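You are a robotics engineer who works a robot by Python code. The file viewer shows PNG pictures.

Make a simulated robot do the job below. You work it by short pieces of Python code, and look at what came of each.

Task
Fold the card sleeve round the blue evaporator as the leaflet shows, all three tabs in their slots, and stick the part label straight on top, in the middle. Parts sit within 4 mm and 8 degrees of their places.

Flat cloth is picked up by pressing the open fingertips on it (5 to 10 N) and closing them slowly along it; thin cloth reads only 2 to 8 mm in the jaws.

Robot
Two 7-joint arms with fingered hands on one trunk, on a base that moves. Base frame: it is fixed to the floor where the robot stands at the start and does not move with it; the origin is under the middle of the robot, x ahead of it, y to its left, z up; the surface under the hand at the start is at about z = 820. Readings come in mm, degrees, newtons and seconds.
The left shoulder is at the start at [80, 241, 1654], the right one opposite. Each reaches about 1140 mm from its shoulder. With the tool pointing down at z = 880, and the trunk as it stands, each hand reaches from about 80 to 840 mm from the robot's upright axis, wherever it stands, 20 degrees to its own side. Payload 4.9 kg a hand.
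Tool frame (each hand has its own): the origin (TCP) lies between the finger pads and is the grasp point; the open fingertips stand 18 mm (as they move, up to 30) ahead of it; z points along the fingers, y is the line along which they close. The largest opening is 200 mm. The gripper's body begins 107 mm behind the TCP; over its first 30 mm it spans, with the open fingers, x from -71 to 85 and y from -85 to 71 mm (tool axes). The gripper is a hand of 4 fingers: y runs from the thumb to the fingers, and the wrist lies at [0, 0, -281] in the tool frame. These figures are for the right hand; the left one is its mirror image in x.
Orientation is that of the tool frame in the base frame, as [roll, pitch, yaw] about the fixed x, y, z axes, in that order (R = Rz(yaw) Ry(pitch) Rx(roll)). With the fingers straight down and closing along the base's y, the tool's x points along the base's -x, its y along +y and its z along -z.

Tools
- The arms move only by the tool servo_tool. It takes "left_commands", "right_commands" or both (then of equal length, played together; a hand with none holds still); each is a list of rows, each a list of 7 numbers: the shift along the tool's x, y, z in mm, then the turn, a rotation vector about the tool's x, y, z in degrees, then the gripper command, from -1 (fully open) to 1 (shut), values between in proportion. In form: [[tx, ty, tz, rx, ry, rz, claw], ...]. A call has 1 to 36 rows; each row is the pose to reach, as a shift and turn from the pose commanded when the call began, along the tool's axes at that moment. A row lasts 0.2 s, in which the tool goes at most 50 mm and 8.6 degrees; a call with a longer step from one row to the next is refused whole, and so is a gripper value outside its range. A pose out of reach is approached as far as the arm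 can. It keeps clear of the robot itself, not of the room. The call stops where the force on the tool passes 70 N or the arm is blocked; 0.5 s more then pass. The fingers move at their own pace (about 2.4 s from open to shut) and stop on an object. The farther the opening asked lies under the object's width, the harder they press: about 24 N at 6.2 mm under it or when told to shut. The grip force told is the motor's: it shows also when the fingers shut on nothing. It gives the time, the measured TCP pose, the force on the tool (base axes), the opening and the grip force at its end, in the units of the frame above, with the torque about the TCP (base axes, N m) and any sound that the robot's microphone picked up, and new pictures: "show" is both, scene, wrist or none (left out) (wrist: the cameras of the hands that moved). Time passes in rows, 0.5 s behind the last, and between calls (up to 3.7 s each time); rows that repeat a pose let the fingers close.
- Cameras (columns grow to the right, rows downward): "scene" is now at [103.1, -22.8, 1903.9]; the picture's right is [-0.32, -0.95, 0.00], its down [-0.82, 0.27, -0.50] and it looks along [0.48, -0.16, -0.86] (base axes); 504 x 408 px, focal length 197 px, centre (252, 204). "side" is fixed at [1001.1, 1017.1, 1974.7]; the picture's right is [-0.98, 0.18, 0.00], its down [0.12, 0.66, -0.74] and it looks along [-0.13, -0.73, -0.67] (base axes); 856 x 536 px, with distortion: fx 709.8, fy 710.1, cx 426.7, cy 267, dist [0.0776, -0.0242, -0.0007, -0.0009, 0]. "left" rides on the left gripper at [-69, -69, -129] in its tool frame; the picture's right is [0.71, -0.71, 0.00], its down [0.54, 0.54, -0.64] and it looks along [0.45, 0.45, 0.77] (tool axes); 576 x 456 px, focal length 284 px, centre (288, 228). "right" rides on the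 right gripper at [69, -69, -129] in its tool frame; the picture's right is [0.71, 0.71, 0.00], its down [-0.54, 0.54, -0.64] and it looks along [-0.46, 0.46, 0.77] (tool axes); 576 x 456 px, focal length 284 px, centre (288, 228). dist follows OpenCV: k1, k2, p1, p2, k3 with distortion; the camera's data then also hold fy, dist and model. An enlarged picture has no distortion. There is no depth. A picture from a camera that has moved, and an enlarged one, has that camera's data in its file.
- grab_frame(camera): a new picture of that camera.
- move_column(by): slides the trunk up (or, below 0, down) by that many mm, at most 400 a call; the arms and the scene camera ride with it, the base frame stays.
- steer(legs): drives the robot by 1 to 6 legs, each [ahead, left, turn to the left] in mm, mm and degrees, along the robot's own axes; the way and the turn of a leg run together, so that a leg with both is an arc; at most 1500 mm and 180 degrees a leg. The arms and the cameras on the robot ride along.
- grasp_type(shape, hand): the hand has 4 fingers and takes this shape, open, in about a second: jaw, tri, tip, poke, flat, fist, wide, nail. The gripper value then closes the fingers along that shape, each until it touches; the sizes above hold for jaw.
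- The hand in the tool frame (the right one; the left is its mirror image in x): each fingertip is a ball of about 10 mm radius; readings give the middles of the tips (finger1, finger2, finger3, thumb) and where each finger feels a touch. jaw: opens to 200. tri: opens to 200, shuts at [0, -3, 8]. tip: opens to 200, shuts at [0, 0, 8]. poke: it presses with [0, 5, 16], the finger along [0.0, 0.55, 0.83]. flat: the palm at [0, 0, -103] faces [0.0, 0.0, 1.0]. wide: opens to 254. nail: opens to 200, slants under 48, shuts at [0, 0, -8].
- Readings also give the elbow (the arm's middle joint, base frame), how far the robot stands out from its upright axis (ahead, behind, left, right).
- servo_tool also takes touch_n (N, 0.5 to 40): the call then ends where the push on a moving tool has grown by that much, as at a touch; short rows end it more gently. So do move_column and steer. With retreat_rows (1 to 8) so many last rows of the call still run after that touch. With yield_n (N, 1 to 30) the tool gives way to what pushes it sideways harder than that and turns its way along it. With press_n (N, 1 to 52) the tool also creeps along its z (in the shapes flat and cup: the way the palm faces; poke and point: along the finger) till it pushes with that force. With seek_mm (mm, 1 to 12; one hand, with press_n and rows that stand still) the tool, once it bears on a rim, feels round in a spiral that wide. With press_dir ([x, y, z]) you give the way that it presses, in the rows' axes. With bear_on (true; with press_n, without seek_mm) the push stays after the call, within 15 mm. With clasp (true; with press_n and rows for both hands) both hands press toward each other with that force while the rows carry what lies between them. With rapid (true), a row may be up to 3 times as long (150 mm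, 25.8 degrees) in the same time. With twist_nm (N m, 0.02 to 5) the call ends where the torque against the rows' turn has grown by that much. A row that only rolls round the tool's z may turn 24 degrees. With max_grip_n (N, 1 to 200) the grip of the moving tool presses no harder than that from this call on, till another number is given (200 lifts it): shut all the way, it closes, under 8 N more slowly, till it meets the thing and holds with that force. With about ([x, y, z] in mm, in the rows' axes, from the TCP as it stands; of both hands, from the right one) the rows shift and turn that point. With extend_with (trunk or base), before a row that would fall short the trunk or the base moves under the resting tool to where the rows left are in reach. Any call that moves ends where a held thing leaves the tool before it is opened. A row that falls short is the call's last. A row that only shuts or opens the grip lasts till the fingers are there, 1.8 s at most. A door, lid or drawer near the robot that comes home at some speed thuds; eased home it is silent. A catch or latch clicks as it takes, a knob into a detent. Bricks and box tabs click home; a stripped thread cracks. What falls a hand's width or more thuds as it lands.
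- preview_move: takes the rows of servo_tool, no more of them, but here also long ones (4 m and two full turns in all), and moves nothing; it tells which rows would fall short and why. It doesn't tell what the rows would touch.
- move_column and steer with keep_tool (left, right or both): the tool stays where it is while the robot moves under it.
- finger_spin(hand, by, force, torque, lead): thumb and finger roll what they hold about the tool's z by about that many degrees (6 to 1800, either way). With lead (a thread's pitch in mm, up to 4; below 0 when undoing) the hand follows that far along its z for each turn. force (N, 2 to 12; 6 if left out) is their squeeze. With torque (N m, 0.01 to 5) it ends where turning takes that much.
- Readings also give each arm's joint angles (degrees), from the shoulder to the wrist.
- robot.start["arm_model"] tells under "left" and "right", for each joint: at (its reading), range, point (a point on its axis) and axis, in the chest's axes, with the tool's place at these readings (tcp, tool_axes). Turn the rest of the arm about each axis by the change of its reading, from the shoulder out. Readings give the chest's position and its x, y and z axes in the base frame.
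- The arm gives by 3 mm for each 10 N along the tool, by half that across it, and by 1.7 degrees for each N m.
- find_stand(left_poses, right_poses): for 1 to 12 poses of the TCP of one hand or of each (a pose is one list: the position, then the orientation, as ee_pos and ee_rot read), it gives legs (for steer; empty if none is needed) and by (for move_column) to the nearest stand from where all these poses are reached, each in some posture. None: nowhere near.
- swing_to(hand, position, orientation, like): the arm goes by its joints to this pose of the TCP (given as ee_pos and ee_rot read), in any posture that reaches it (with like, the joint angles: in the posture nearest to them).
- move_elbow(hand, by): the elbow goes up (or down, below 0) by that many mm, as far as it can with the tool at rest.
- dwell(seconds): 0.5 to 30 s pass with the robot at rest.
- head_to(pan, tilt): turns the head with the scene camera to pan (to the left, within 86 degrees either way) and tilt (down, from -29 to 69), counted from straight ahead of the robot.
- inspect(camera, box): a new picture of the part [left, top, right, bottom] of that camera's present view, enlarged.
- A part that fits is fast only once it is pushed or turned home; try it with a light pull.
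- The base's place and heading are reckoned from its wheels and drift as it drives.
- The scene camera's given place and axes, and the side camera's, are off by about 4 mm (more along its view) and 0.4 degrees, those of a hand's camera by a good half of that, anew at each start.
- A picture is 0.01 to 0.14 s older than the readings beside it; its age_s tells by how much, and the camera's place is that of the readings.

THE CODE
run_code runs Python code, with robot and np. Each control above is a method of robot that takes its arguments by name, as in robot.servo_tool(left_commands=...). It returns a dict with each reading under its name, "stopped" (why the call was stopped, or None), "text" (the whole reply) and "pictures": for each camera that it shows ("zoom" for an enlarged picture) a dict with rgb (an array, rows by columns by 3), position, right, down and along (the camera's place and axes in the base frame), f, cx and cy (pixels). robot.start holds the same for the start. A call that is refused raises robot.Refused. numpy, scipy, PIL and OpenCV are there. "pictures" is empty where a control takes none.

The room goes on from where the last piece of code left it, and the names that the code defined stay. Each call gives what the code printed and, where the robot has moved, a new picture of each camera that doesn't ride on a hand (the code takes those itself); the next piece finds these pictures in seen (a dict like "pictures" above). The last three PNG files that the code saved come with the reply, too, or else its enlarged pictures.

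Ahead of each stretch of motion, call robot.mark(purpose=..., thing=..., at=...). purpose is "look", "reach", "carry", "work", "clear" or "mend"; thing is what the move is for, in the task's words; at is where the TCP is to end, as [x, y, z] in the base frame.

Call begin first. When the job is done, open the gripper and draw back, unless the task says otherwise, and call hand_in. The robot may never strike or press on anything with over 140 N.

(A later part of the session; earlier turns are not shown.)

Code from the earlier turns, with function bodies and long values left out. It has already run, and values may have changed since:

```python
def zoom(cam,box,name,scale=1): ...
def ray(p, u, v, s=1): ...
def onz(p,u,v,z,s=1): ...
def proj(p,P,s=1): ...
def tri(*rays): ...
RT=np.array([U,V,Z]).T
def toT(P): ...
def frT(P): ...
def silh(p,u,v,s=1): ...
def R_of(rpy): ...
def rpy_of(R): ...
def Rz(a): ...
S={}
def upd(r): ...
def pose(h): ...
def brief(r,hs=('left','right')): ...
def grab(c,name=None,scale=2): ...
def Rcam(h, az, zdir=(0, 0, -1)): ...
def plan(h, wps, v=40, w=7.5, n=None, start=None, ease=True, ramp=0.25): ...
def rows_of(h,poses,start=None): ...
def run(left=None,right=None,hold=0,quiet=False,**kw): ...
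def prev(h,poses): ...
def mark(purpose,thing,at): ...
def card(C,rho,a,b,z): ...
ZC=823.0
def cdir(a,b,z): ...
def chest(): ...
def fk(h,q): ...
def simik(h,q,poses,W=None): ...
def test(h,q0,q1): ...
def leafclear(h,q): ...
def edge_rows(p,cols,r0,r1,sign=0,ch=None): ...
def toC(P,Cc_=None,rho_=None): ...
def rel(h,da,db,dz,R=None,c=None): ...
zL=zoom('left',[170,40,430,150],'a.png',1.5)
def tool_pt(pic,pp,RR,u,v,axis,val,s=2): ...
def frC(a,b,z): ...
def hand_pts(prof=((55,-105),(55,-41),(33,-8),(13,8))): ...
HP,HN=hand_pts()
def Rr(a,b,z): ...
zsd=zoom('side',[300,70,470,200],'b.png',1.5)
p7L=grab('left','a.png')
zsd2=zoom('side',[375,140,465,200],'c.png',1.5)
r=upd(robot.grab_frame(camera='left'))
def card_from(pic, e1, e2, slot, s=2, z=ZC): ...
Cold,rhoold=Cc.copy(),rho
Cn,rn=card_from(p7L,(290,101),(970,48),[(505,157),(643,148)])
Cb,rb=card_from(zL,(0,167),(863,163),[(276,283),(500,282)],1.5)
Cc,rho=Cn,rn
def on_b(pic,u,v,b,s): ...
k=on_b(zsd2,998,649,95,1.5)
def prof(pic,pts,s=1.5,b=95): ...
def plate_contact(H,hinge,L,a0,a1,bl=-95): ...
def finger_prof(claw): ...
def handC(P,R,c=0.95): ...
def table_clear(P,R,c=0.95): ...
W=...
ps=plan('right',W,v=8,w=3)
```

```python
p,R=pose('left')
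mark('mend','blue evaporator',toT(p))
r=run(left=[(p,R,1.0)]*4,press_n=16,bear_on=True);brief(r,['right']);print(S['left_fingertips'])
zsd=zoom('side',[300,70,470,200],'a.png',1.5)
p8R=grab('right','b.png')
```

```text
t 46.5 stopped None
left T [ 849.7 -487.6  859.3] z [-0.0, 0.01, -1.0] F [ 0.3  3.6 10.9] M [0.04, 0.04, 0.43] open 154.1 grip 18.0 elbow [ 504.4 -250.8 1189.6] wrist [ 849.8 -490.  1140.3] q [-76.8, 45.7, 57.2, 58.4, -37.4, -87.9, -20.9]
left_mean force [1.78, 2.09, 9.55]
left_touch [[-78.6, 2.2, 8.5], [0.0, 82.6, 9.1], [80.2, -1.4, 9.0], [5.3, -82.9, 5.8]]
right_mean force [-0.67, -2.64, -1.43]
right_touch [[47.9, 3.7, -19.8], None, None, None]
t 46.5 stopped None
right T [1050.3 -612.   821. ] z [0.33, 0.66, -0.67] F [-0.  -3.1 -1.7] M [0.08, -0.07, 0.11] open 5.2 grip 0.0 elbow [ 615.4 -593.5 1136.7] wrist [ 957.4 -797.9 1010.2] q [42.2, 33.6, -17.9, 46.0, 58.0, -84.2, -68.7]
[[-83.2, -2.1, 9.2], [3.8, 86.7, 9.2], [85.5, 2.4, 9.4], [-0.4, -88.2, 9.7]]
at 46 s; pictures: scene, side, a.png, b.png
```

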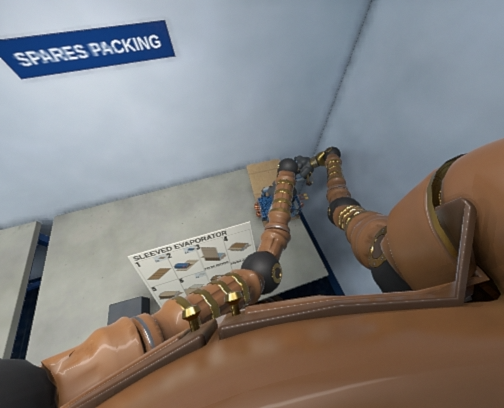

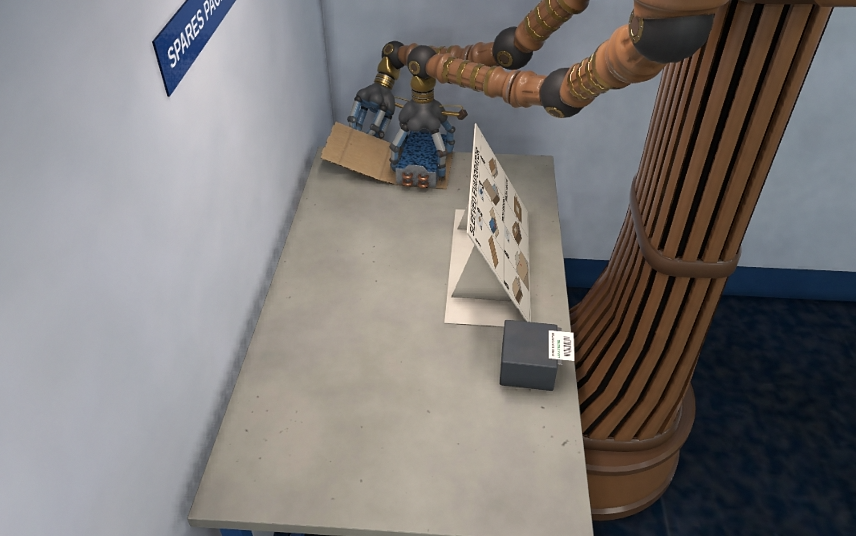

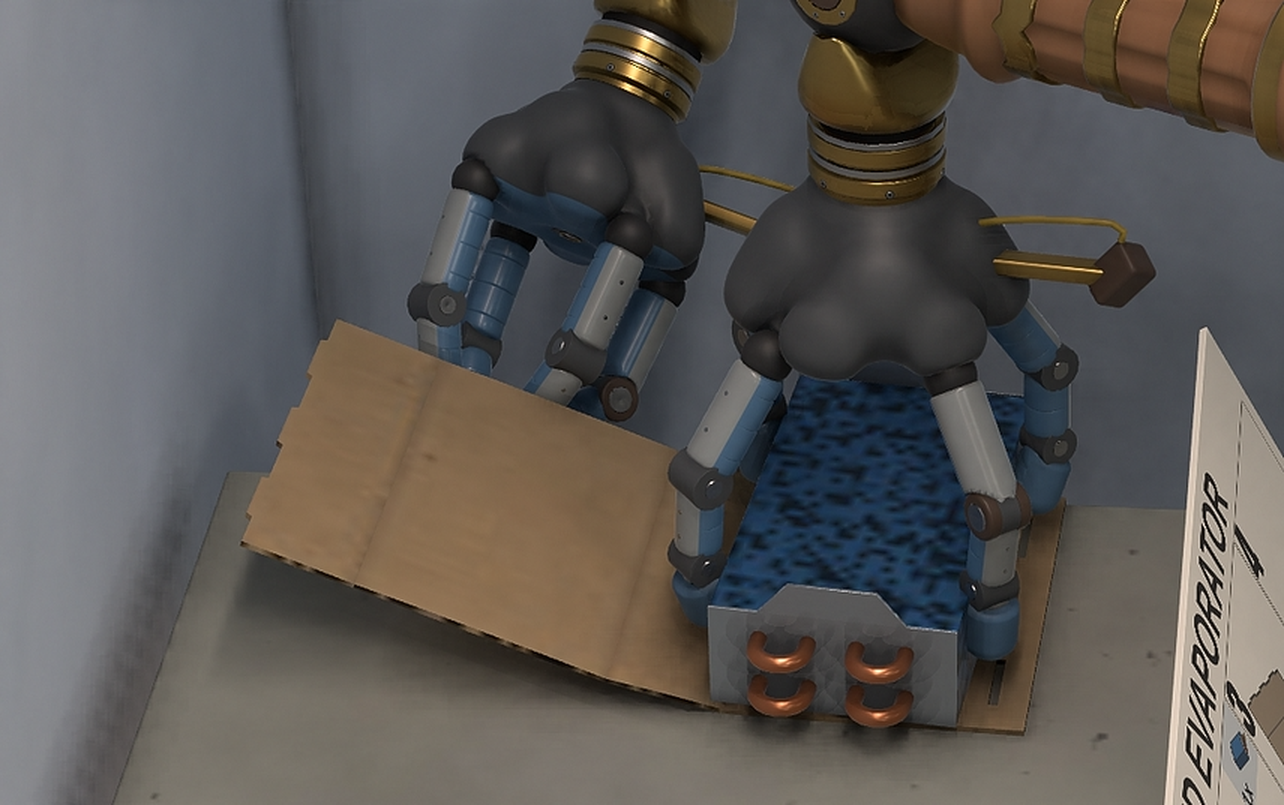

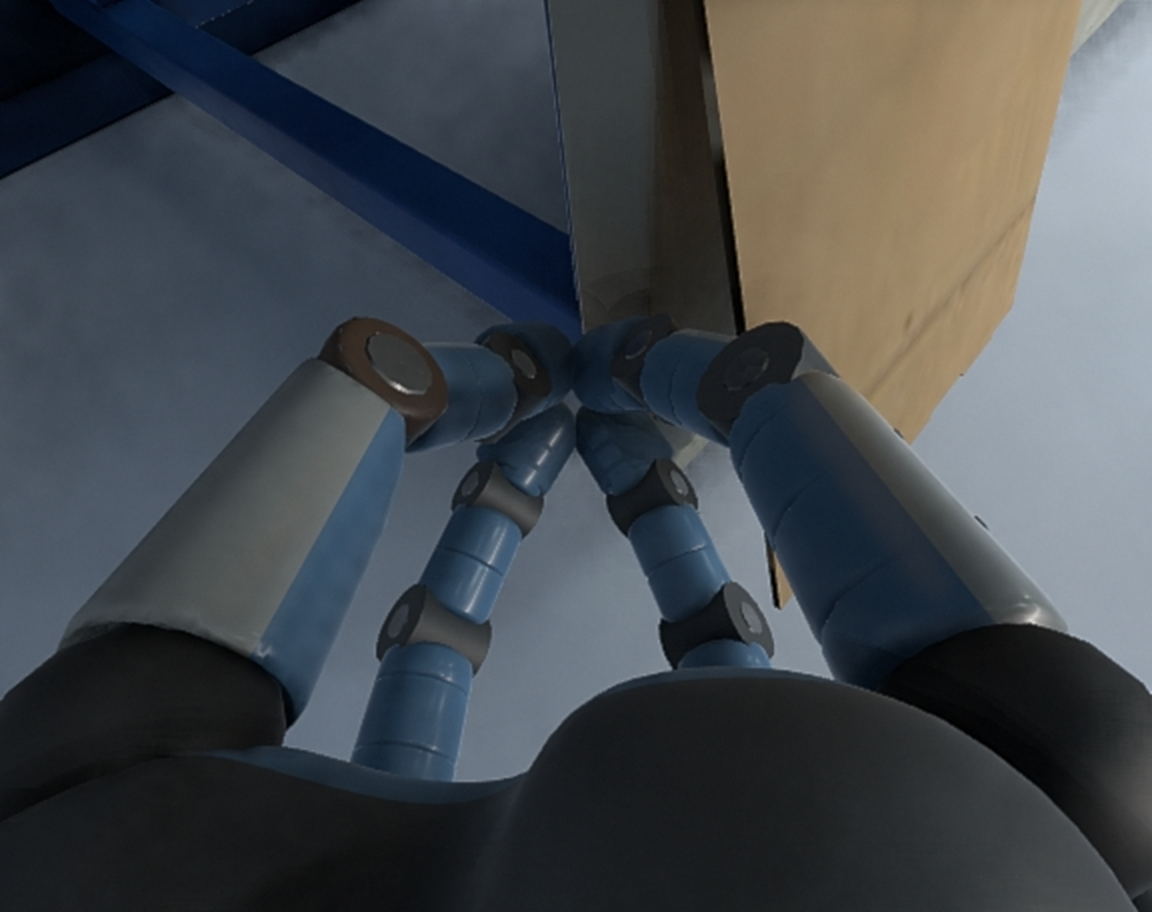

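```python
HP=hand_pts(finger_prof(0.95))[0]
def fromC(x): return frT(frC(*x))
def MC(): return RT@Rz(rho)   # card axes -> base
def fast_contact(H,hinge,L,bl,rad=11.5):
    for ph in np.arange(130,0,-1.):
        e=np.array([np.cos(np.radians(ph)),np.sin(np.radians(ph))]);d=H[:,[0,2]]-hinge
        s=np.clip(d@e,0,L);b=np.clip(H[:,1],bl,bl+190)
        Q=np.c_[hinge[0]+s*e[0],b,hinge[1]+s*e[1]];D=np.linalg.norm(H-Q,axis=1);i=np.argmin(D)
        if D[i]<rad: return ph,s[i],i,(Q[i]-H[i])/D[i]
p,R=pose('right');tc=np.array([47.9,3.7,-19.8]);cp=p+R@tc;print('contact',toC(cp))
sh=fk('right',S['right_joint angles'])[2][1]
res=[]
for a_ in(0.05,0.15,0.25):
  for be in(52,58,64):
    for roll in(-30,-15,0,15,30):
        zc_=np.sqrt(1-a_**2)
        Rn=Rr(a_,zc_*np.sin(np.radians(be)),-zc_*np.cos(np.radians(be)))@Rz(roll)
        H0=HP@(MC().T@Rn).T
        # keep the contact on the same spot of finger1, moved round the second crease
        tgt=np.array([189+72*np.cos(np.radians(42)),-93,832+72*np.sin(np.radians(42))])
        T0=tgt-MC().T@Rn@tc;H=H0+T0
        c=fast_contact(H,np.array([189,833]),172,-93)
        w=fromC(T0)-281*Rn[:,2]
        print(a_,be,roll,'phi',c[0],HN[c[2]][0],float(HN[c[2]][1]),np.round(c[3],2).tolist(),'engage',round(H[:192,1].max()+10+93),'reach',round(np.linalg.norm(w-sh)),'wv',round(toT(w)[1]),'tab',table_clear(fromC(T0),Rn))
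```

```text
contact [251.9 -95.5 855.4]
0.05 52 -30 phi 45.0 1 1.4 [-0.33, 0.88, 0.33] engage 28 reach 873 wv -806 tab 14.7
0.05 52 -15 phi 45.0 1 1.4 [-0.3, 0.91, 0.3] engage 20 reach 876 wv -813 tab 11.9
0.05 52 0 phi 46.0 1 1.4 [-0.32, 0.89, 0.31] engage 14 reach 876 wv -817 tab 11.9
0.05 52 15 phi 48.0 1 1.3 [-0.27, 0.93, 0.24] engage 11 reach 873 wv -821 tab 11.0
0.05 52 30 phi 49.0 1 1.3 [-0.3, 0.92, 0.26] engage 10 reach 867 wv -822 tab 9.6
0.05 58 -30 phi 45.0 1 1.4 [-0.36, 0.86, 0.36] engage 29 reach 891 wv -821 tab 13.5
0.05 58 -15 phi 45.0 1 1.4 [-0.33, 0.88, 0.33] engage 23 reach 894 wv -826 tab 8.3
0.05 58 0 phi 45.0 1 1.4 [-0.29, 0.91, 0.29] engage 18 reach 895 wv -830 tab 6.7
0.05 58 15 phi 46.0 1 1.4 [-0.31, 0.9, 0.3] engage 16 reach 892 wv -833 tab 6.3
0.05 58 30 phi 48.0 1 1.4 [-0.39, 0.85, 0.35] engage 15 reach 886 wv -833 tab 5.2
0.05 64 -30 phi 44.0 1 1.5 [-0.47, 0.74, 0.49] engage 31 reach 909 wv -833 tab 13.1
0.05 64 -15 phi 44.0 1 1.5 [-0.44, 0.77, 0.46] engage 26 reach 913 wv -837 tab 5.9
0.05 64 0 phi 45.0 1 1.4 [-0.33, 0.89, 0.33] engage 22 reach 913 wv -840 tab 2.0
0.05 64 15 phi 46.0 1 1.4 [-0.35, 0.88, 0.33] engage 20 reach 911 wv -842 tab 0.6
0.05 64 30 phi 47.0 1 1.4 [-0.36, 0.87, 0.33] engage 19 reach 905 wv -842 tab -0.7
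0.15 52 -30 phi 46.0 1 1.4 [-0.36, 0.86, 0.35] engage 24 reach 853 wv -806 tab 19.0
0.15 52 -15 phi 46.0 1 1.4 [-0.33, 0.89, 0.32] engage 16 reach 856 wv -812 tab 15.7
0.15 52 0 phi 47.0 1 1.3 [-0.21, 0.96, 0.19] engage 12 reach 857 wv -816 tab 14.4
0.15 52 15 phi 49.0 1 1.3 [-0.16, 0.98, 0.14] engage 10 reach 854 wv -819 tab 12.7
0.15 52 30 phi 51.0 1 1.3 [-0.28, 0.93, 0.23] engage 9 reach 849 wv -819 tab 10.5
0.15 58 -30 phi 45.0 1 1.4 [-0.33, 0.89, 0.33] engage 25 reach 872 wv -821 tab 17.2
0.15 58 -15 phi 45.0 1 1.4 [-0.3, 0.91, 0.3] engage 19 reach 875 wv -826 tab 12.0
0.15 58 0 phi 46.0 1 1.4 [-0.33, 0.89, 0.32] engage 16 reach 876 wv -829 tab 9.3
0.15 58 15 phi 47.0 1 1.3 [-0.2, 0.96, 0.19] engage 14 reach 873 wv -831 tab 7.7
0.15 58 30 phi 49.0 1 1.3 [-0.3, 0.92, 0.26] engage 14 reach 868 wv -830 tab 5.3
0.15 64 -30 phi 44.0 1 1.5 [-0.44, 0.78, 0.45] engage 26 reach 891 wv -833 tab 16.3
0.15 64 -15 phi 45.0 1 1.4 [-0.34, 0.88, 0.34] engage 22 reach 894 wv -836 tab 9.0
0.15 64 0 phi 45.0 1 1.4 [-0.3, 0.9, 0.3] engage 20 reach 895 wv -839 tab 4.6
0.15 64 15 phi 47.0 1 1.4 [-0.39, 0.85, 0.36] engage 18 reach 893 wv -840 tab 2.0
0.15 64 30 phi 48.0 1 1.4 [-0.4, 0.84, 0.36] engage 19 reach 887 wv -839 tab -0.6
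0.25 52 -30 phi 46.0 2 1.0 [-0.59, 0.57, 0.57] engage 19 reach 833 wv -804 tab 23.6
0.25 52 -15 phi 47.0 1 1.3 [-0.21, 0.96, 0.2] engage 13 reach 837 wv -809 tab 19.7
0.25 52 0 phi 48.0 1 1.3 [-0.25, 0.94, 0.23] engage 10 reach 838 wv -813 tab 17.3
0.25 52 15 phi 51.0 1 1.2 [-0.12, 0.99, 0.09] engage 8 reach 835 wv -814 tab 14.8
0.25 52 30 phi 53.0 1 1.2 [-0.26, 0.95, 0.19] engage 8 reach 830 wv -814 tab 11.7
0.25 58 -30 phi 45.0 1 1.4 [-0.29, 0.91, 0.29] engage 20 reach 852 wv -818 tab 21.5
0.25 58 -15 phi 46.0 1 1.4 [-0.34, 0.88, 0.32] engage 16 reach 856 wv -823 tab 15.9
0.25 58 0 phi 47.0 1 1.3 [-0.22, 0.96, 0.2] engage 13 reach 857 wv -825 tab 12.2
0.25 58 15 phi 49.0 1 1.3 [-0.32, 0.91, 0.28] engage 13 reach 855 wv -826 tab 9.3
0.25 58 30 phi 51.0 1 1.3 [-0.28, 0.93, 0.22] engage 13 reach 850 wv -825 tab 5.7
0.25 64 -30 phi 45.0 1 1.4 [-0.33, 0.89, 0.33] engage 22 reach 872 wv -830 tab 19.9
0.25 64 -15 phi 45.0 1 1.4 [-0.31, 0.9, 0.31] engage 19 reach 876 wv -834 tab 12.6
0.25 64 0 phi 46.0 1 1.4 [-0.34, 0.88, 0.33] engage 17 reach 877 wv -835 tab 7.5
0.25 64 15 phi 48.0 1 1.3 [-0.29, 0.92, 0.26] engage 17 reach 875 wv -835 tab 3.7
0.25 64 30 phi 49.0 1 1.3 [-0.31, 0.91, 0.27] engage 18 reach 869 wv -834 tab -0.2
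at 46 s; pictures: none, as the robot has not moved
```

```python
def Rb(a_,be,roll):
    zc_=np.sqrt(1-a_**2);return Rr(a_,zc_*np.sin(np.radians(be)),-zc_*np.cos(np.radians(be)))@Rz(roll)
def hook(ph,rad,b,Rn,hinge=(189,832),t=None):
    t=tc if t is None else t
    tgt=np.array([hinge[0]+rad*np.cos(np.radians(ph)),b,hinge[1]+rad*np.sin(np.radians(ph))])
    return (toT(fromC(tgt)-Rn@t),Rn)
print(np.hypot(251.9-189,855.4-832),np.degrees(np.arctan2(855.4-832,251.9-189)),MC().T@pose('right')[1][:,2])
W=[hook(31,71,-95,Rb(.19,50,-14)),hook(44,78,-94.5,Rb(.15,53,-27)),hook(60,88,-94,Rb(.08,53,-30))]
ps=plan('right',W,v=9,w=3.2)
for (P,R,c),q in zip(ps,simik('right',S['right_joint angles'],ps)):
    H=handC(P,R);c=fast_contact(H,np.array([189,833]),172,-93)
    print(toC(P),c[0],round(c[1]),HN[c[2]][0],float(HN[c[2]][1]),np.round(c[3],2).tolist(),'eng',round(H[:192,1].max()+103),'tab',table_clear(P,R),'q4',round(q[3]),toT(fk('right',q)[2][5])[1].round())
txt=robot.preview_move(right_commands=rows_of('right',ps))['text'];print(txt)
if 'every row is in reach' in txt:
    mark('work','card sleeve',W[-1][0])
    r=run(right=ps,touch_n=6,hold=2);brief(r,['left'])
    zsd=zoom('side',[300,70,470,200],'a.png',1.5)
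    p8R=grab('right','b.png');p8L=grab('left','c.png',1.5)
```

```text
67.11162343439473 20.406161241167645 [ 0.3  0.7 -0.7]
[ 286.  -114.6  821.2] 19.0 67 1 1.5 [-0.05, 0.99, 0.14] eng 2 tab 12.3 q4 43 -798.0
[ 286.6 -113.9  822. ] 20.0 67 1 1.5 [-0.08, 0.97, 0.21] eng 3 tab 11.8 q4 42 -799.0
[ 287.6 -112.7  823.4] 21.0 68 1 1.5 [-0.09, 0.97, 0.24] eng 4 tab 10.9 q4 40 -800.0
[ 288.8 -111.1  825.7] 23.0 68 1 1.5 [-0.05, 0.99, 0.12] eng 5 tab 10.0 q4 38 -802.0
[ 290.1 -109.1  828.9] 25.0 69 1 1.5 [-0.07, 0.99, 0.15] eng 7 tab 9.4 q4 35 -804.0
[ 291.1 -107.1  832.5] 28.0 70 1 1.5 [-0.13, 0.96, 0.24] eng 8 tab 9.7 q4 33 -806.0
[ 291.8 -105.1  836.5] 30.0 71 1 1.5 [-0.13, 0.97, 0.22] eng 10 tab 10.8 q4 30 -808.0
[ 292.1 -103.2  840.8] 32.0 73 1 1.5 [-0.23, 0.9, 0.37] eng 12 tab 12.9 q4 28 -809.0
[ 292.4 -101.2  845.8] 35.0 73 1 1.5 [-0.15, 0.96, 0.22] eng 14 tab 15.8 q4 27 -810.0
[292.6 -99.2 851.5] 38.0 76 1 1.5 [-0.31, 0.87, 0.39] eng 16 tab 17.2 q4 26 -811.0
[292.4 -97.2 857.8] 42.0 77 1 1.5 [-0.25, 0.92, 0.28] eng 19 tab 20.0 q4 26 -811.0
[291.9 -95.  864.4] 46.0 80 1 1.5 [-0.34, 0.88, 0.32] eng 21 tab 24.0 q4 27 -811.0
[288.9 -93.  872.3] 51.0 83 1 1.5 [-0.37, 0.88, 0.3] eng 23 tab 30.0 q4 28 -811.0
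[285.1 -91.9 878.3] 56.0 86 1 1.5 [-0.45, 0.84, 0.31] eng 24 tab 35.2 q4 30 -810.0
[282.1 -91.3 882.4] 59.0 87 1 1.5 [-0.47, 0.84, 0.28] eng 25 tab 38.9 q4 32 -810.0
[280.3 -90.9 884.9] 61.0 89 1 1.5 [-0.5, 0.82, 0.28] eng 26 tab 41.2 q4 33 -809.0
[279.7 -90.7 885.8] 61.0 89 1 1.5 [-0.45, 0.86, 0.25] eng 26 tab 41.9 q4 33 -809.0
every row is in reach
right fingertips at the last pose, as now bent (base frame): [[857.0, -820.0, 882.0], [873.0, -819.0, 890.0], [878.0, -832.0, 878.0], [862.0, -831.0, 869.0]]
t 51.2 stopped None
right T [1046.4 -588.   884. ] z [0.13, 0.79, -0.6] F [ 0.3 -3.1 -1.8] M [0.05, -0.08, 0.13] open 4.7 grip 0.1 elbow [ 658.9 -614.2 1181.9] wrist [1010.2 -809.9 1052.6] q [39.2, 42.5, -19.5, 36.9, 63.2, -96.9, -99.7]
left_mean force [0.28, 2.01, 12.41]
left_touch [[-78.6, 2.0, 9.3], [1.1, 82.1, 9.2], [82.4, -2.7, 8.6], [5.0, -82.6, 5.7]]
right_mean force [0.08, -3.66, -1.82]
right_touch [[44.9, 5.7, -16.0], None, None, None]
t 51.2 stopped None
left T [ 849.6 -487.5  860.1] z [0.01, 0.01, -1.0] F [-0.1  1.4 12.6] M [0.19, -0.16, 0.79] open 154.1 grip 17.7 elbow [ 505.7 -252.  1191.3] wrist [ 848.1 -491.1 1141.1] q [-76.9, 45.8, 57.2, 58.4, -37.8, -87.9, -20.1]
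at 51 s; pictures: scene, side, a.png, b.png, c.png
```

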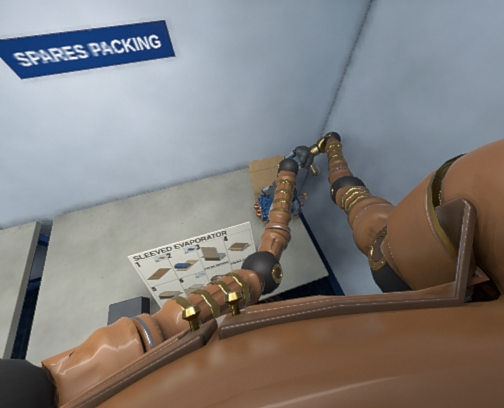

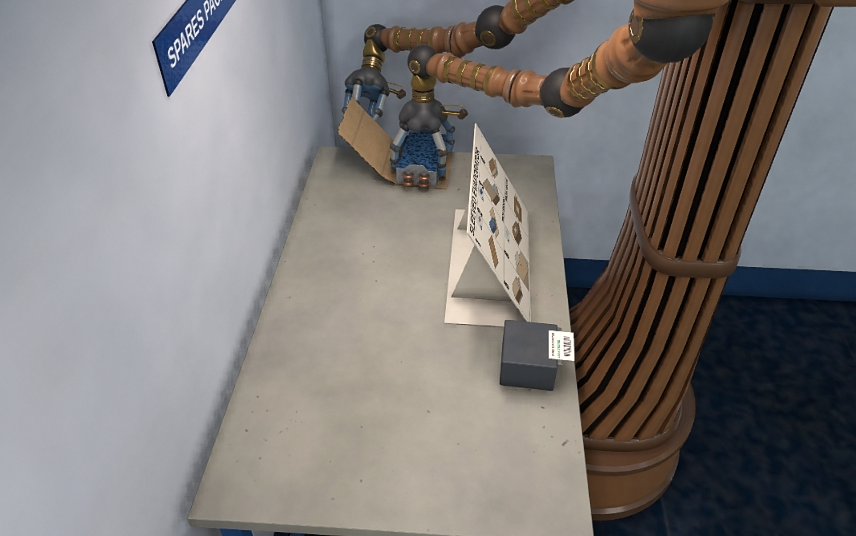

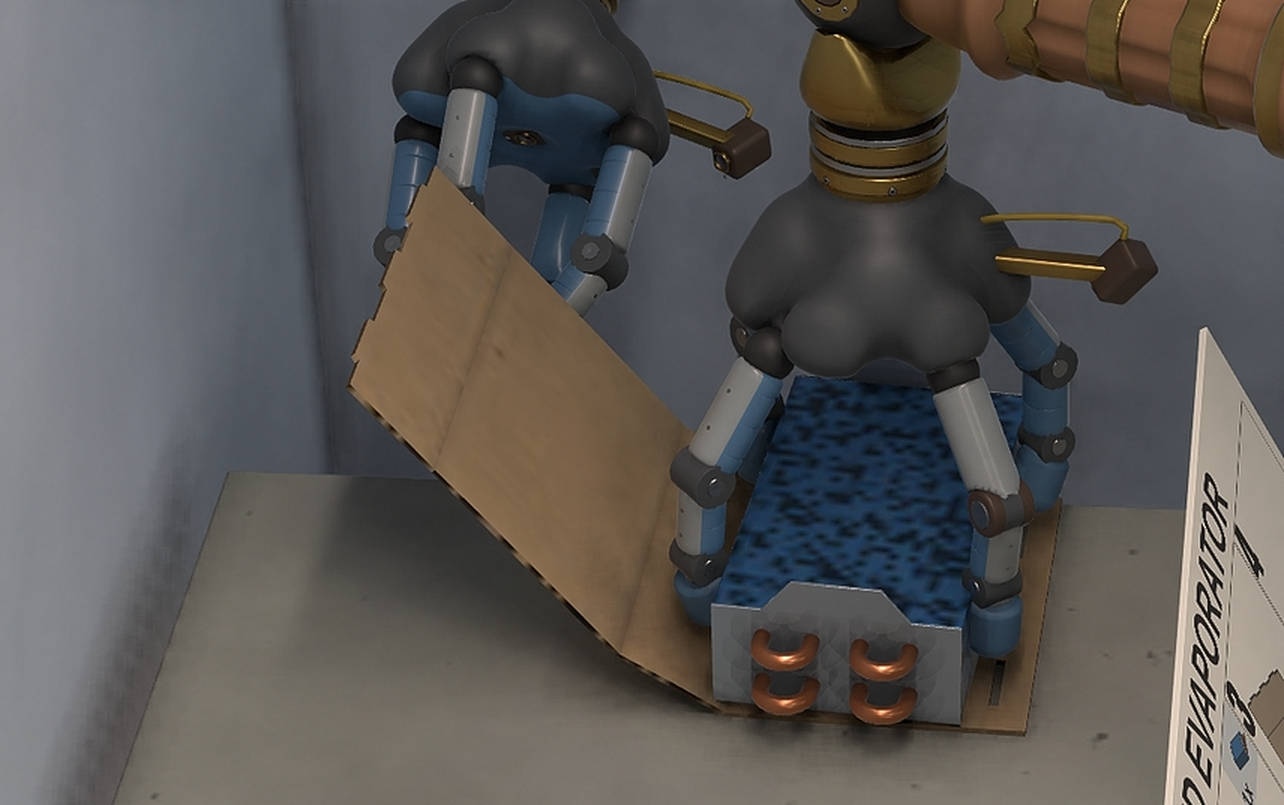

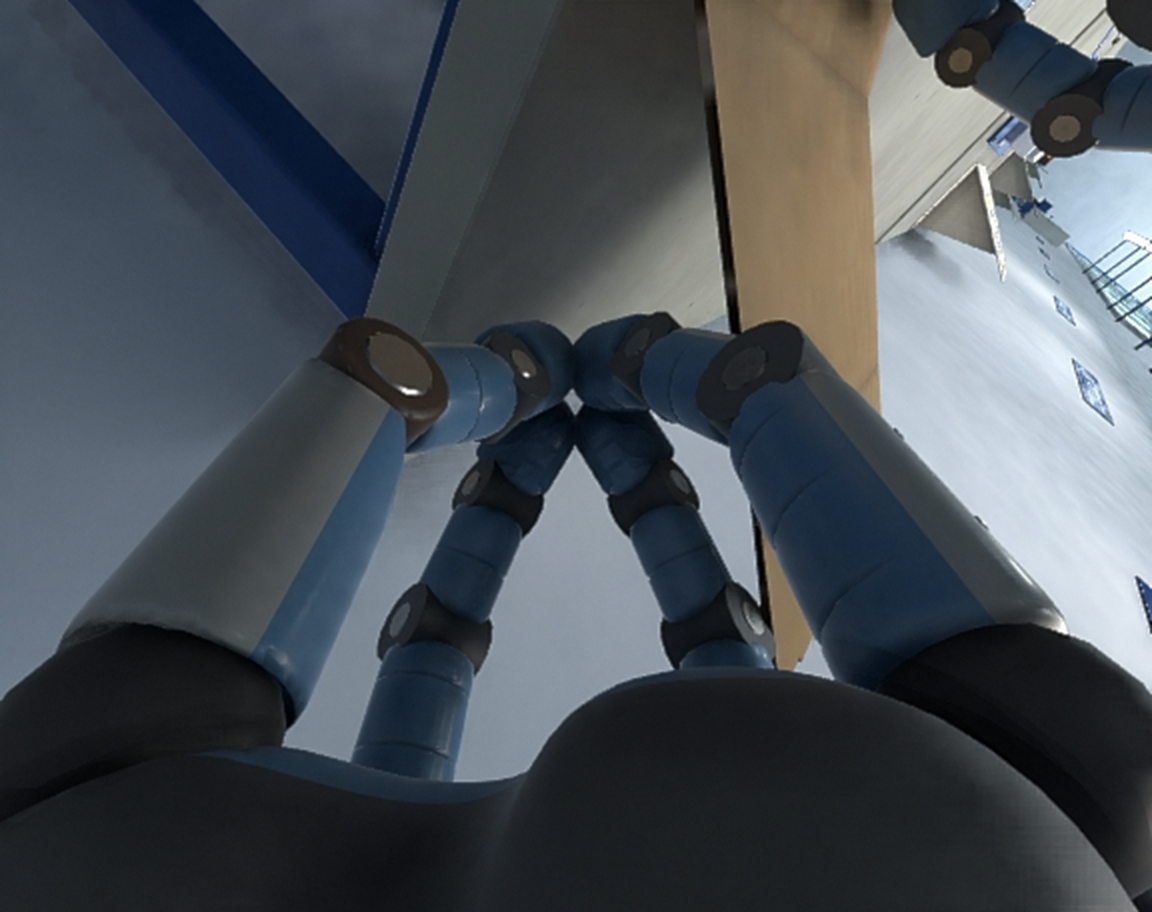

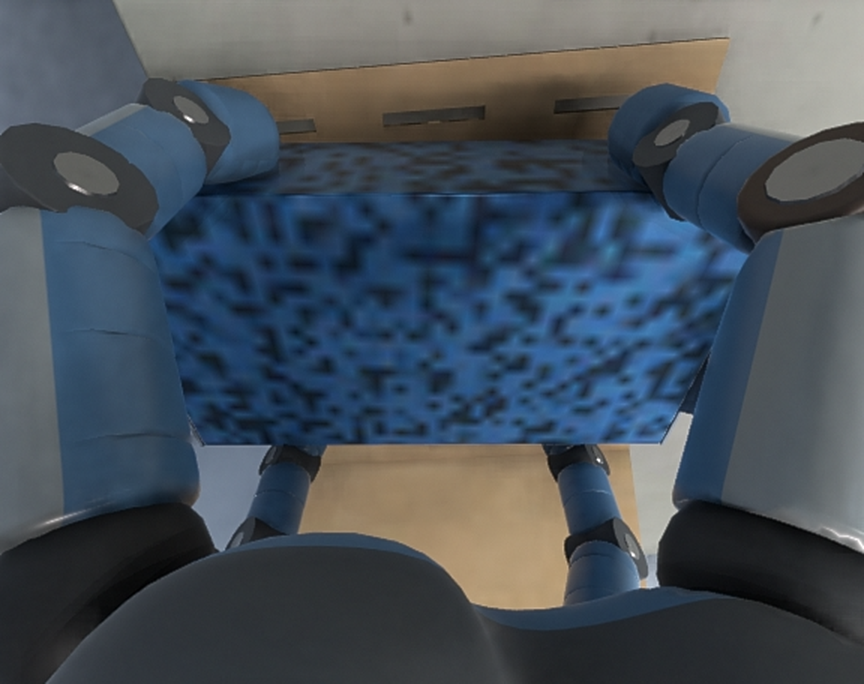

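```python
Q=prof(zsd,[(1027,731),(722,709),(618,654),(433,472),(348,387)])
p,R=pose('right');print('contact',toC(p+R@np.array([44.9,5.7,-16.0])))
tc=np.array([44.9,5.7,-16.0]);c0=toC(p+R@tc)
Rn=Rb(.2,52,-30)
tg=c0+np.array([17,0,-21])
ps=plan('right',[(toT(fromC(tg)-Rn@tc),Rn)],v=7,w=3)
print([round(q[3]) for q in simik('right',S['right_joint angles'],ps)],table_clear(*ps[-1][:2]))
mark('mend','card sleeve',toT(ps[-1][0]))
r=run(right=ps,hold=2);brief(r,['left'])
zsd=zoom('side',[300,70,470,200],'a.png',1.5)
p8R=grab('right','b.png',1.5)
```

```text
[[-1.3, 823.6], [137.2, 822.3], [183.8, 847.9], [262.0, 936.6], [296.6, 976.5]] len [138.5  53.2 118.3  52.8] ang [-0.5 28.8 48.6 49.1]
contact [237.3 -91.  905.1]
[32, 33, 34, 34, 34] 26.2
t 53.1 stopped None
right T [1064.1 -594.2  868.7] z [0.24, 0.76, -0.6] F [ 1.2 -2.2  0.3] M [0.12, 0.06, -0.01] open 4.7 grip 0.1 elbow [ 651.  -610.4 1171.3] wrist [ 995.8 -808.2 1037.5] q [39.4, 40.3, -17.8, 38.2, 63.4, -90.8, -100.2]
left_mean force [1.15, 1.65, 10.87]
left_touch [[-78.1, 2.7, 9.3], [-0.3, 82.2, 9.5], [82.6, -2.1, 9.1], [4.3, -83.0, 6.2]]
right_mean force [1.02, -1.71, -0.02]
right_touch [None, [6.0, 59.9, -40.1], None, None]
t 53.1 stopped None
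left T [ 849.7 -487.6  859.8] z [0.01, 0.01, -1.0] F [ 0.5  2.2 11.2] M [0.1, -0.1, 0.6] open 154.2 grip 17.8 elbow [ 507.3 -251.5 1190.4] wrist [ 848.3 -490.5 1140.8] q [-76.9, 45.8, 57.2, 58.4, -37.6, -87.9, -20.4]
at 53 s; pictures: scene, side, a.png, b.png
```

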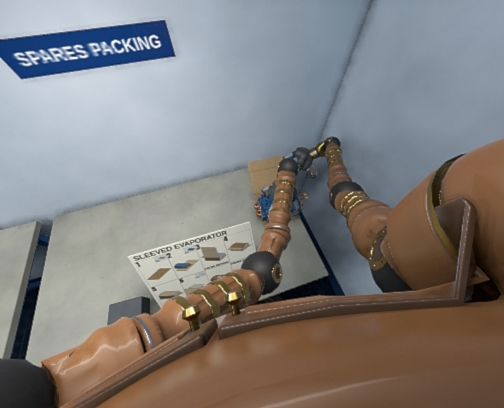

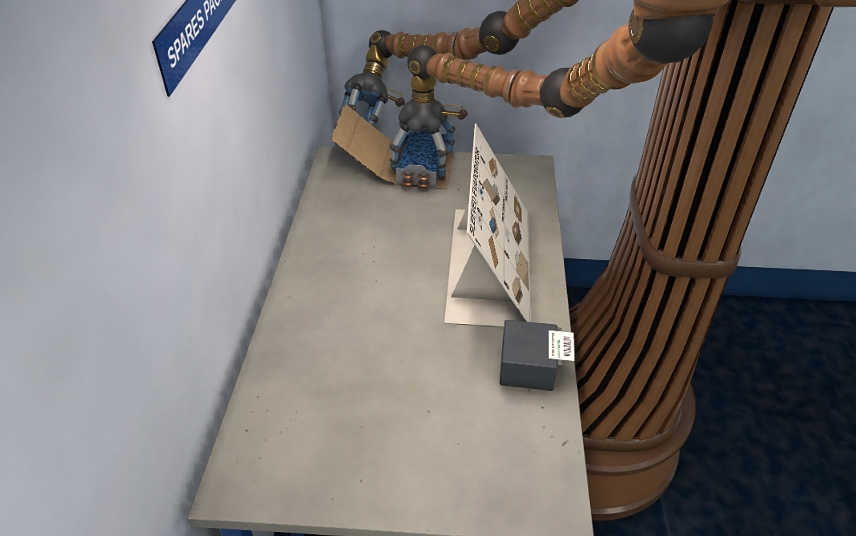

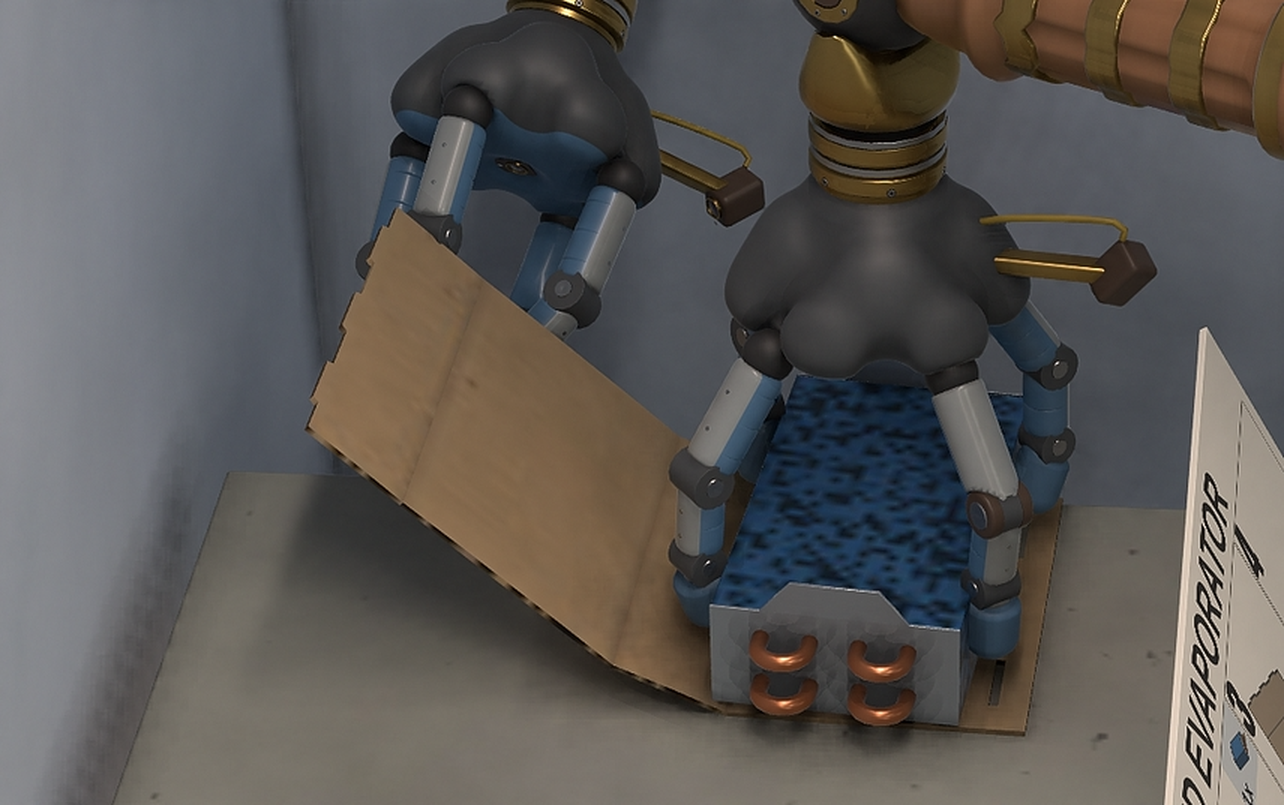

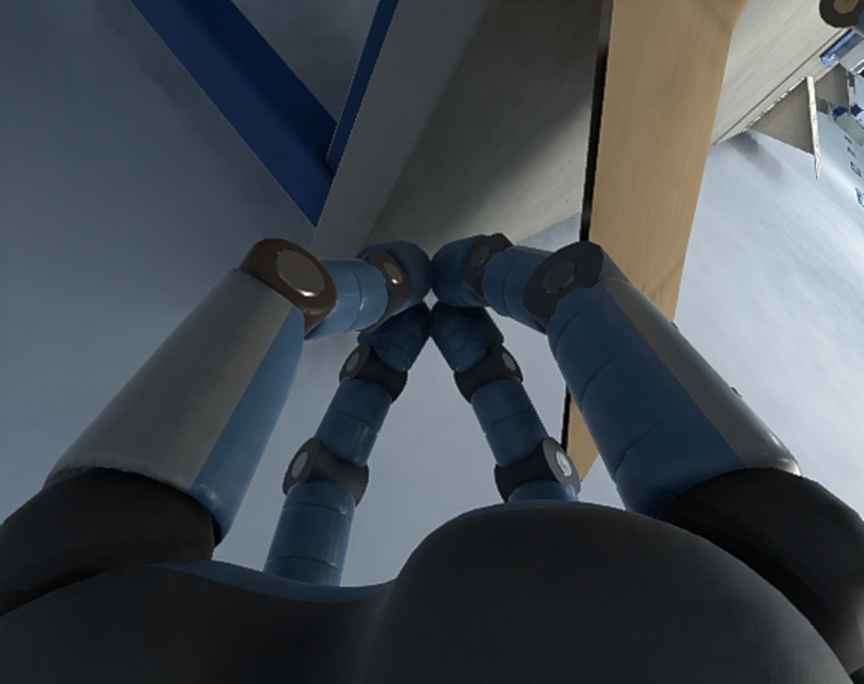

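```python
Q=prof(zsd,[(1027,731),(722,709),(612,664),(402,503),(306,430)])
p,R=pose('right');print(toC(p),toC(p+R@np.array([6,59.9,-40.1])))
W=[(frC(305,-103,846),Rb(.25,52,-30)),(frC(303,-106,822),Rb(.30,53,-30)),(frC(300,-106,792),Rb(.34,53,-30))]
ps=plan('right',W,v=14,w=3)
for (P,R,c),q in zip(ps,simik('right',S['right_joint angles'],ps)):
    H=handC(P,R);c=plate_contact(H,np.array([135,821.5]),226,-1,90,-92)
    print(toC(P),c,'eng',round(H[:192,1].max()+102),'tab',table_clear(P,R),'q4',round(q[3]),toT(fk('right',q)[2][5])[1].round())
print(robot.preview_move(right_commands=rows_of('right',ps))['text'])
```

```text
[[-1.3, 823.6], [137.2, 822.3], [186.8, 842.2], [277.2, 919.4], [317.3, 953.3]] len [138.5  53.4 118.9  52.5] ang [-0.5 21.9 40.5 40.2]
[298.5 -96.1 868.7] [300.5 -92.4 940.9]
[299.8 -97.2 865.9] (35.5, 203, -92, 2, 1.0, [-0.42, 0.68, 0.59]) eng 18 tab 26.8 q4 33 -809.0
[ 303.1 -100.4  857.1] (31.5, 201, -92, 2, 1.0, [-0.12, 0.97, 0.2]) eng 15 tab 22.3 q4 30 -810.0
[ 305.  -103.2  844.4] (26.0, 191, -92, 2, 1.3, [-0.16, 0.93, 0.34]) eng 12 tab 14.9 q4 27 -811.0
[ 304.1 -105.2  831.4] (20.0, 182, -92, 2, 1.5, [-0.1, 0.96, 0.27]) eng 10 tab 8.1 q4 23 -812.0
[ 302.6 -106.1  818.3] (15.0, 175, -92, 2, 1.6, [-0.1, 0.93, 0.37]) eng 8 tab 7.1 q4 18 -812.0
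[ 301.3 -106.4  805.2] (10.5, 171, -92, 2, 1.6, [-0.05, 0.96, 0.27]) eng 8 tab 6.9 q4 11 -810.0
[ 300.3 -106.2  795.3] (7.5, 168, -92, 2, 1.6, [-0.04, 0.94, 0.33]) eng 8 tab 6.8 q4 6 -805.0
[ 300. -106.  792.] (6.5, 168, -92, 2, 1.6, [-0.04, 0.93, 0.35]) eng 8 tab 6.6 q4 8 -804.0
every row is in reach
right fingertips at the last pose, as now bent (base frame): [[874.0, -838.0, 785.0], [888.0, -842.0, 796.0], [893.0, -856.0, 785.0], [879.0, -852.0, 775.0]]
at 53 s; pictures: scene, side
```

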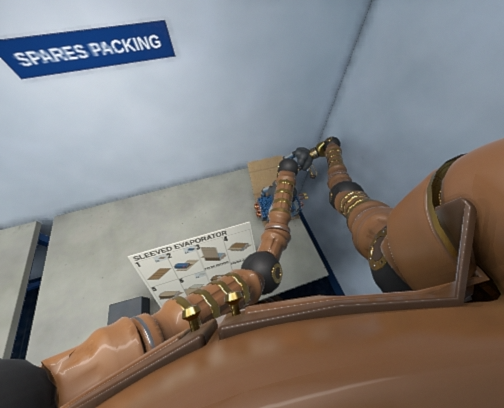

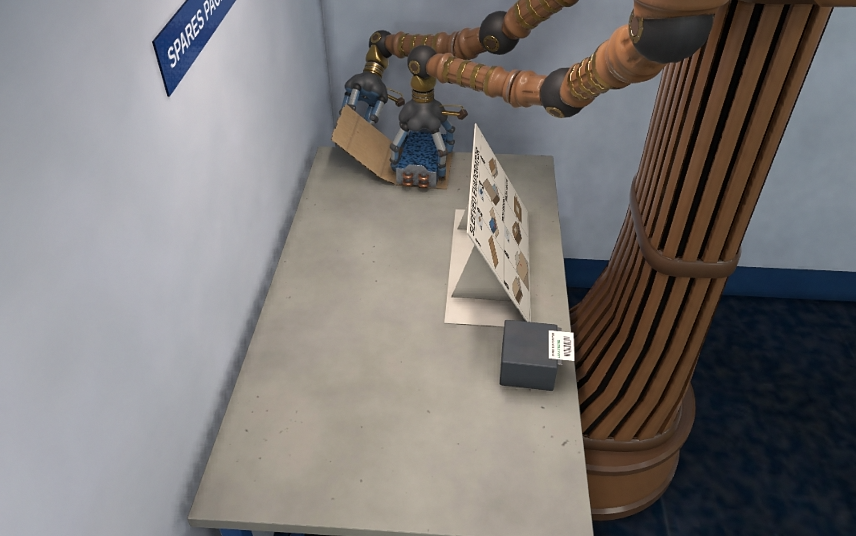

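```python
W=[(frC(303,-101,848),Rb(.25,52,-30)),(frC(301,-104,826),Rb(.31,52,-30))]
ps=plan('right',W,v=12,w=3)
print([table_clear(P,R) for P,R,c in ps])
mark('mend','card sleeve',W[-1][0])
r=run(right=ps,hold=2);brief(r,['left'])
zsd=zoom('side',[300,70,470,200],'a.png',1.5)
p8R=grab('right','b.png',1.5)
```

```text
[np.float64(25.6), np.float64(19.8), np.float64(11.9), np.float64(6.0), np.float64(5.3)]
t 55.8 stopped None
right T [1065.4 -601.5  824.7] z [0.36, 0.72, -0.59] F [ 0.1 -2.9 -0.3] M [0.13, -0.05, 0.02] open 4.6 grip 0.0 elbow [ 636.5 -600.5 1153.1] wrist [ 964.3 -804.5  990.6] q [39.7, 37.6, -15.5, 35.9, 64.1, -83.0, -105.4]
left_mean force [1.61, 2.08, 11.67]
left_touch [[-77.7, 2.0, 8.0], [-0.1, 81.4, 8.9], [82.9, -2.7, 8.1], [5.6, -82.6, 6.2]]
right_mean force [-0.34, -1.23, -0.63]
right_touch [None, [6.6, 47.6, -22.0], None, None]
t 55.8 stopped None
left T [ 850.1 -487.7  859.1] z [0.0, 0.01, -1.0] F [ 0.8  2.8 12.2] M [0.03, 0.03, 0.52] open 154.2 grip 17.9 elbow [ 509.7 -250.4 1191. ] wrist [ 849.1 -489.6 1140.1] q [-76.7, 45.8, 57.2, 58.3, -37.4, -87.8, -20.7]
at 56 s; pictures: scene, side, a.png, b.png
```

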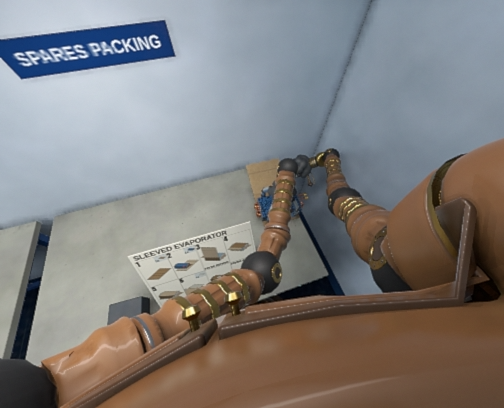

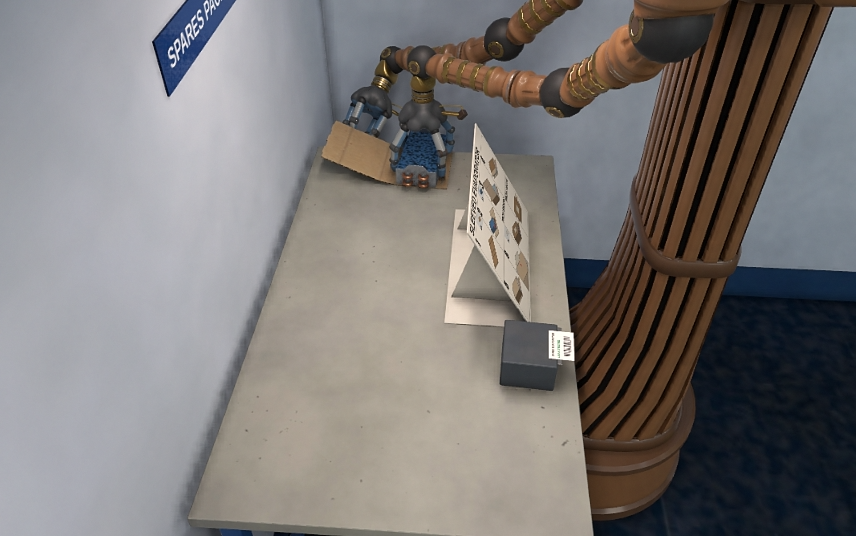

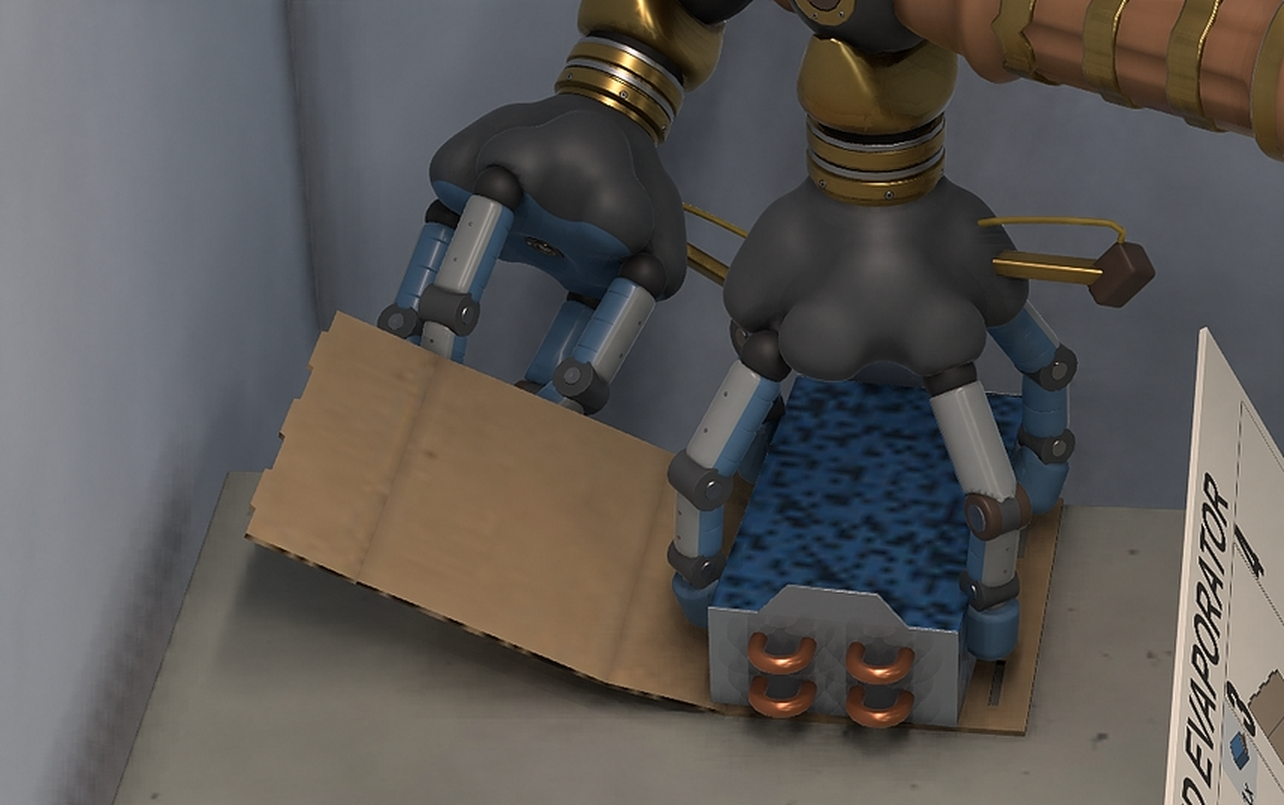

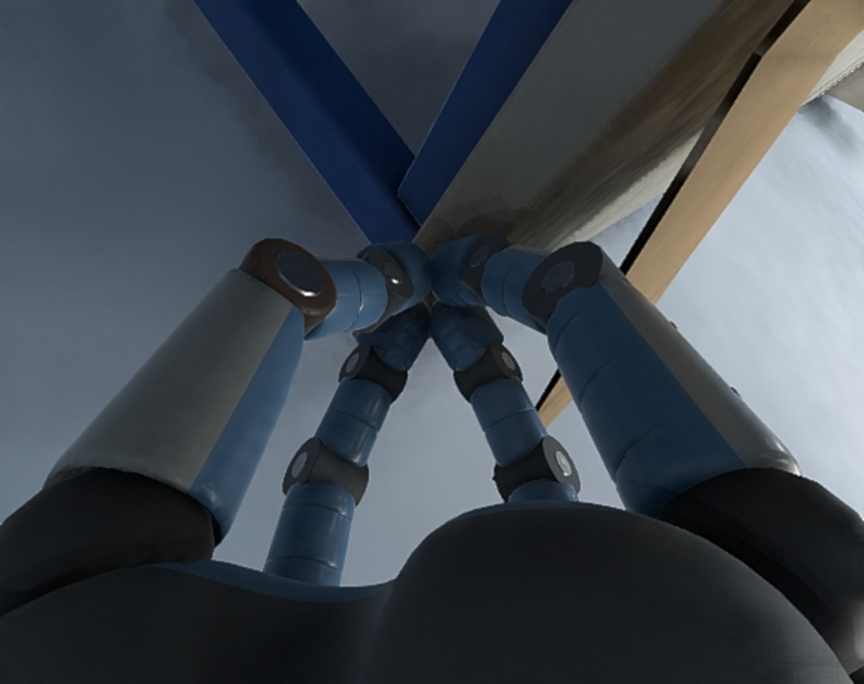

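```python
Q=prof(zsd,[(1027,731),(722,709),(604,680),(357,581),(246,535)])
W=[(frC(296,-109,786),Rb(.35,50,-30))]
ps=plan('right',W,v=12,w=3)
print([table_clear(P,R) for P,R,c in ps],[round(q[3]) for q in simik('right',S['right_joint angles'],ps)])
mark('mend','card sleeve',W[-1][0])
r=run(right=ps,hold=1);brief(r,['left'])
zsd=zoom('side',[300,70,470,200],'a.png',1.5)
p8R=grab('right','b.png',1.5)
p8L=grab('left','c.png',2)
```

```text
[[-1.3, 823.6], [137.2, 822.3], [190.8, 833.1], [301.0, 876.4], [349.8, 896.3]] len [138.5  54.7 118.4  52.7] ang [-0.5 11.4 21.4 22.3]
[np.float64(5.0), np.float64(5.7), np.float64(7.1), np.float64(8.5), np.float64(9.1)] [31, 29, 26, 23, 21]
t 58.2 stopped None
right T [1060.9 -607.1  786. ] z [0.39, 0.7, -0.6] F [0.8 0.6 0.4] M [0.01, 0.01, 0.0] open 4.6 grip 0.1 elbow [ 650.  -603.  1166.6] wrist [ 950.  -802.9  954.3] q [38.7, 39.3, -14.2, 26.8, 64.8, -77.4, -113.0]
left_touch [[-78.7, 1.5, 8.8], [0.4, 82.0, 8.8], [82.1, -1.1, 8.7], [5.4, -83.8, 5.5]]
t 58.2 stopped None
left T [ 850.8 -487.8  857.8] z [0.0, 0.0, -1.0] F [0.8 2.5 9.9] M [-0.16, 0.06, 0.38] open 154.1 grip 18.0 elbow [ 510.4 -254.1 1189.1] wrist [ 850.4 -488.1 1138.8] q [-76.7, 45.7, 57.3, 58.4, -37.1, -87.6, -21.1]
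at 58 s; pictures: scene, side, a.png, b.png, c.png
```

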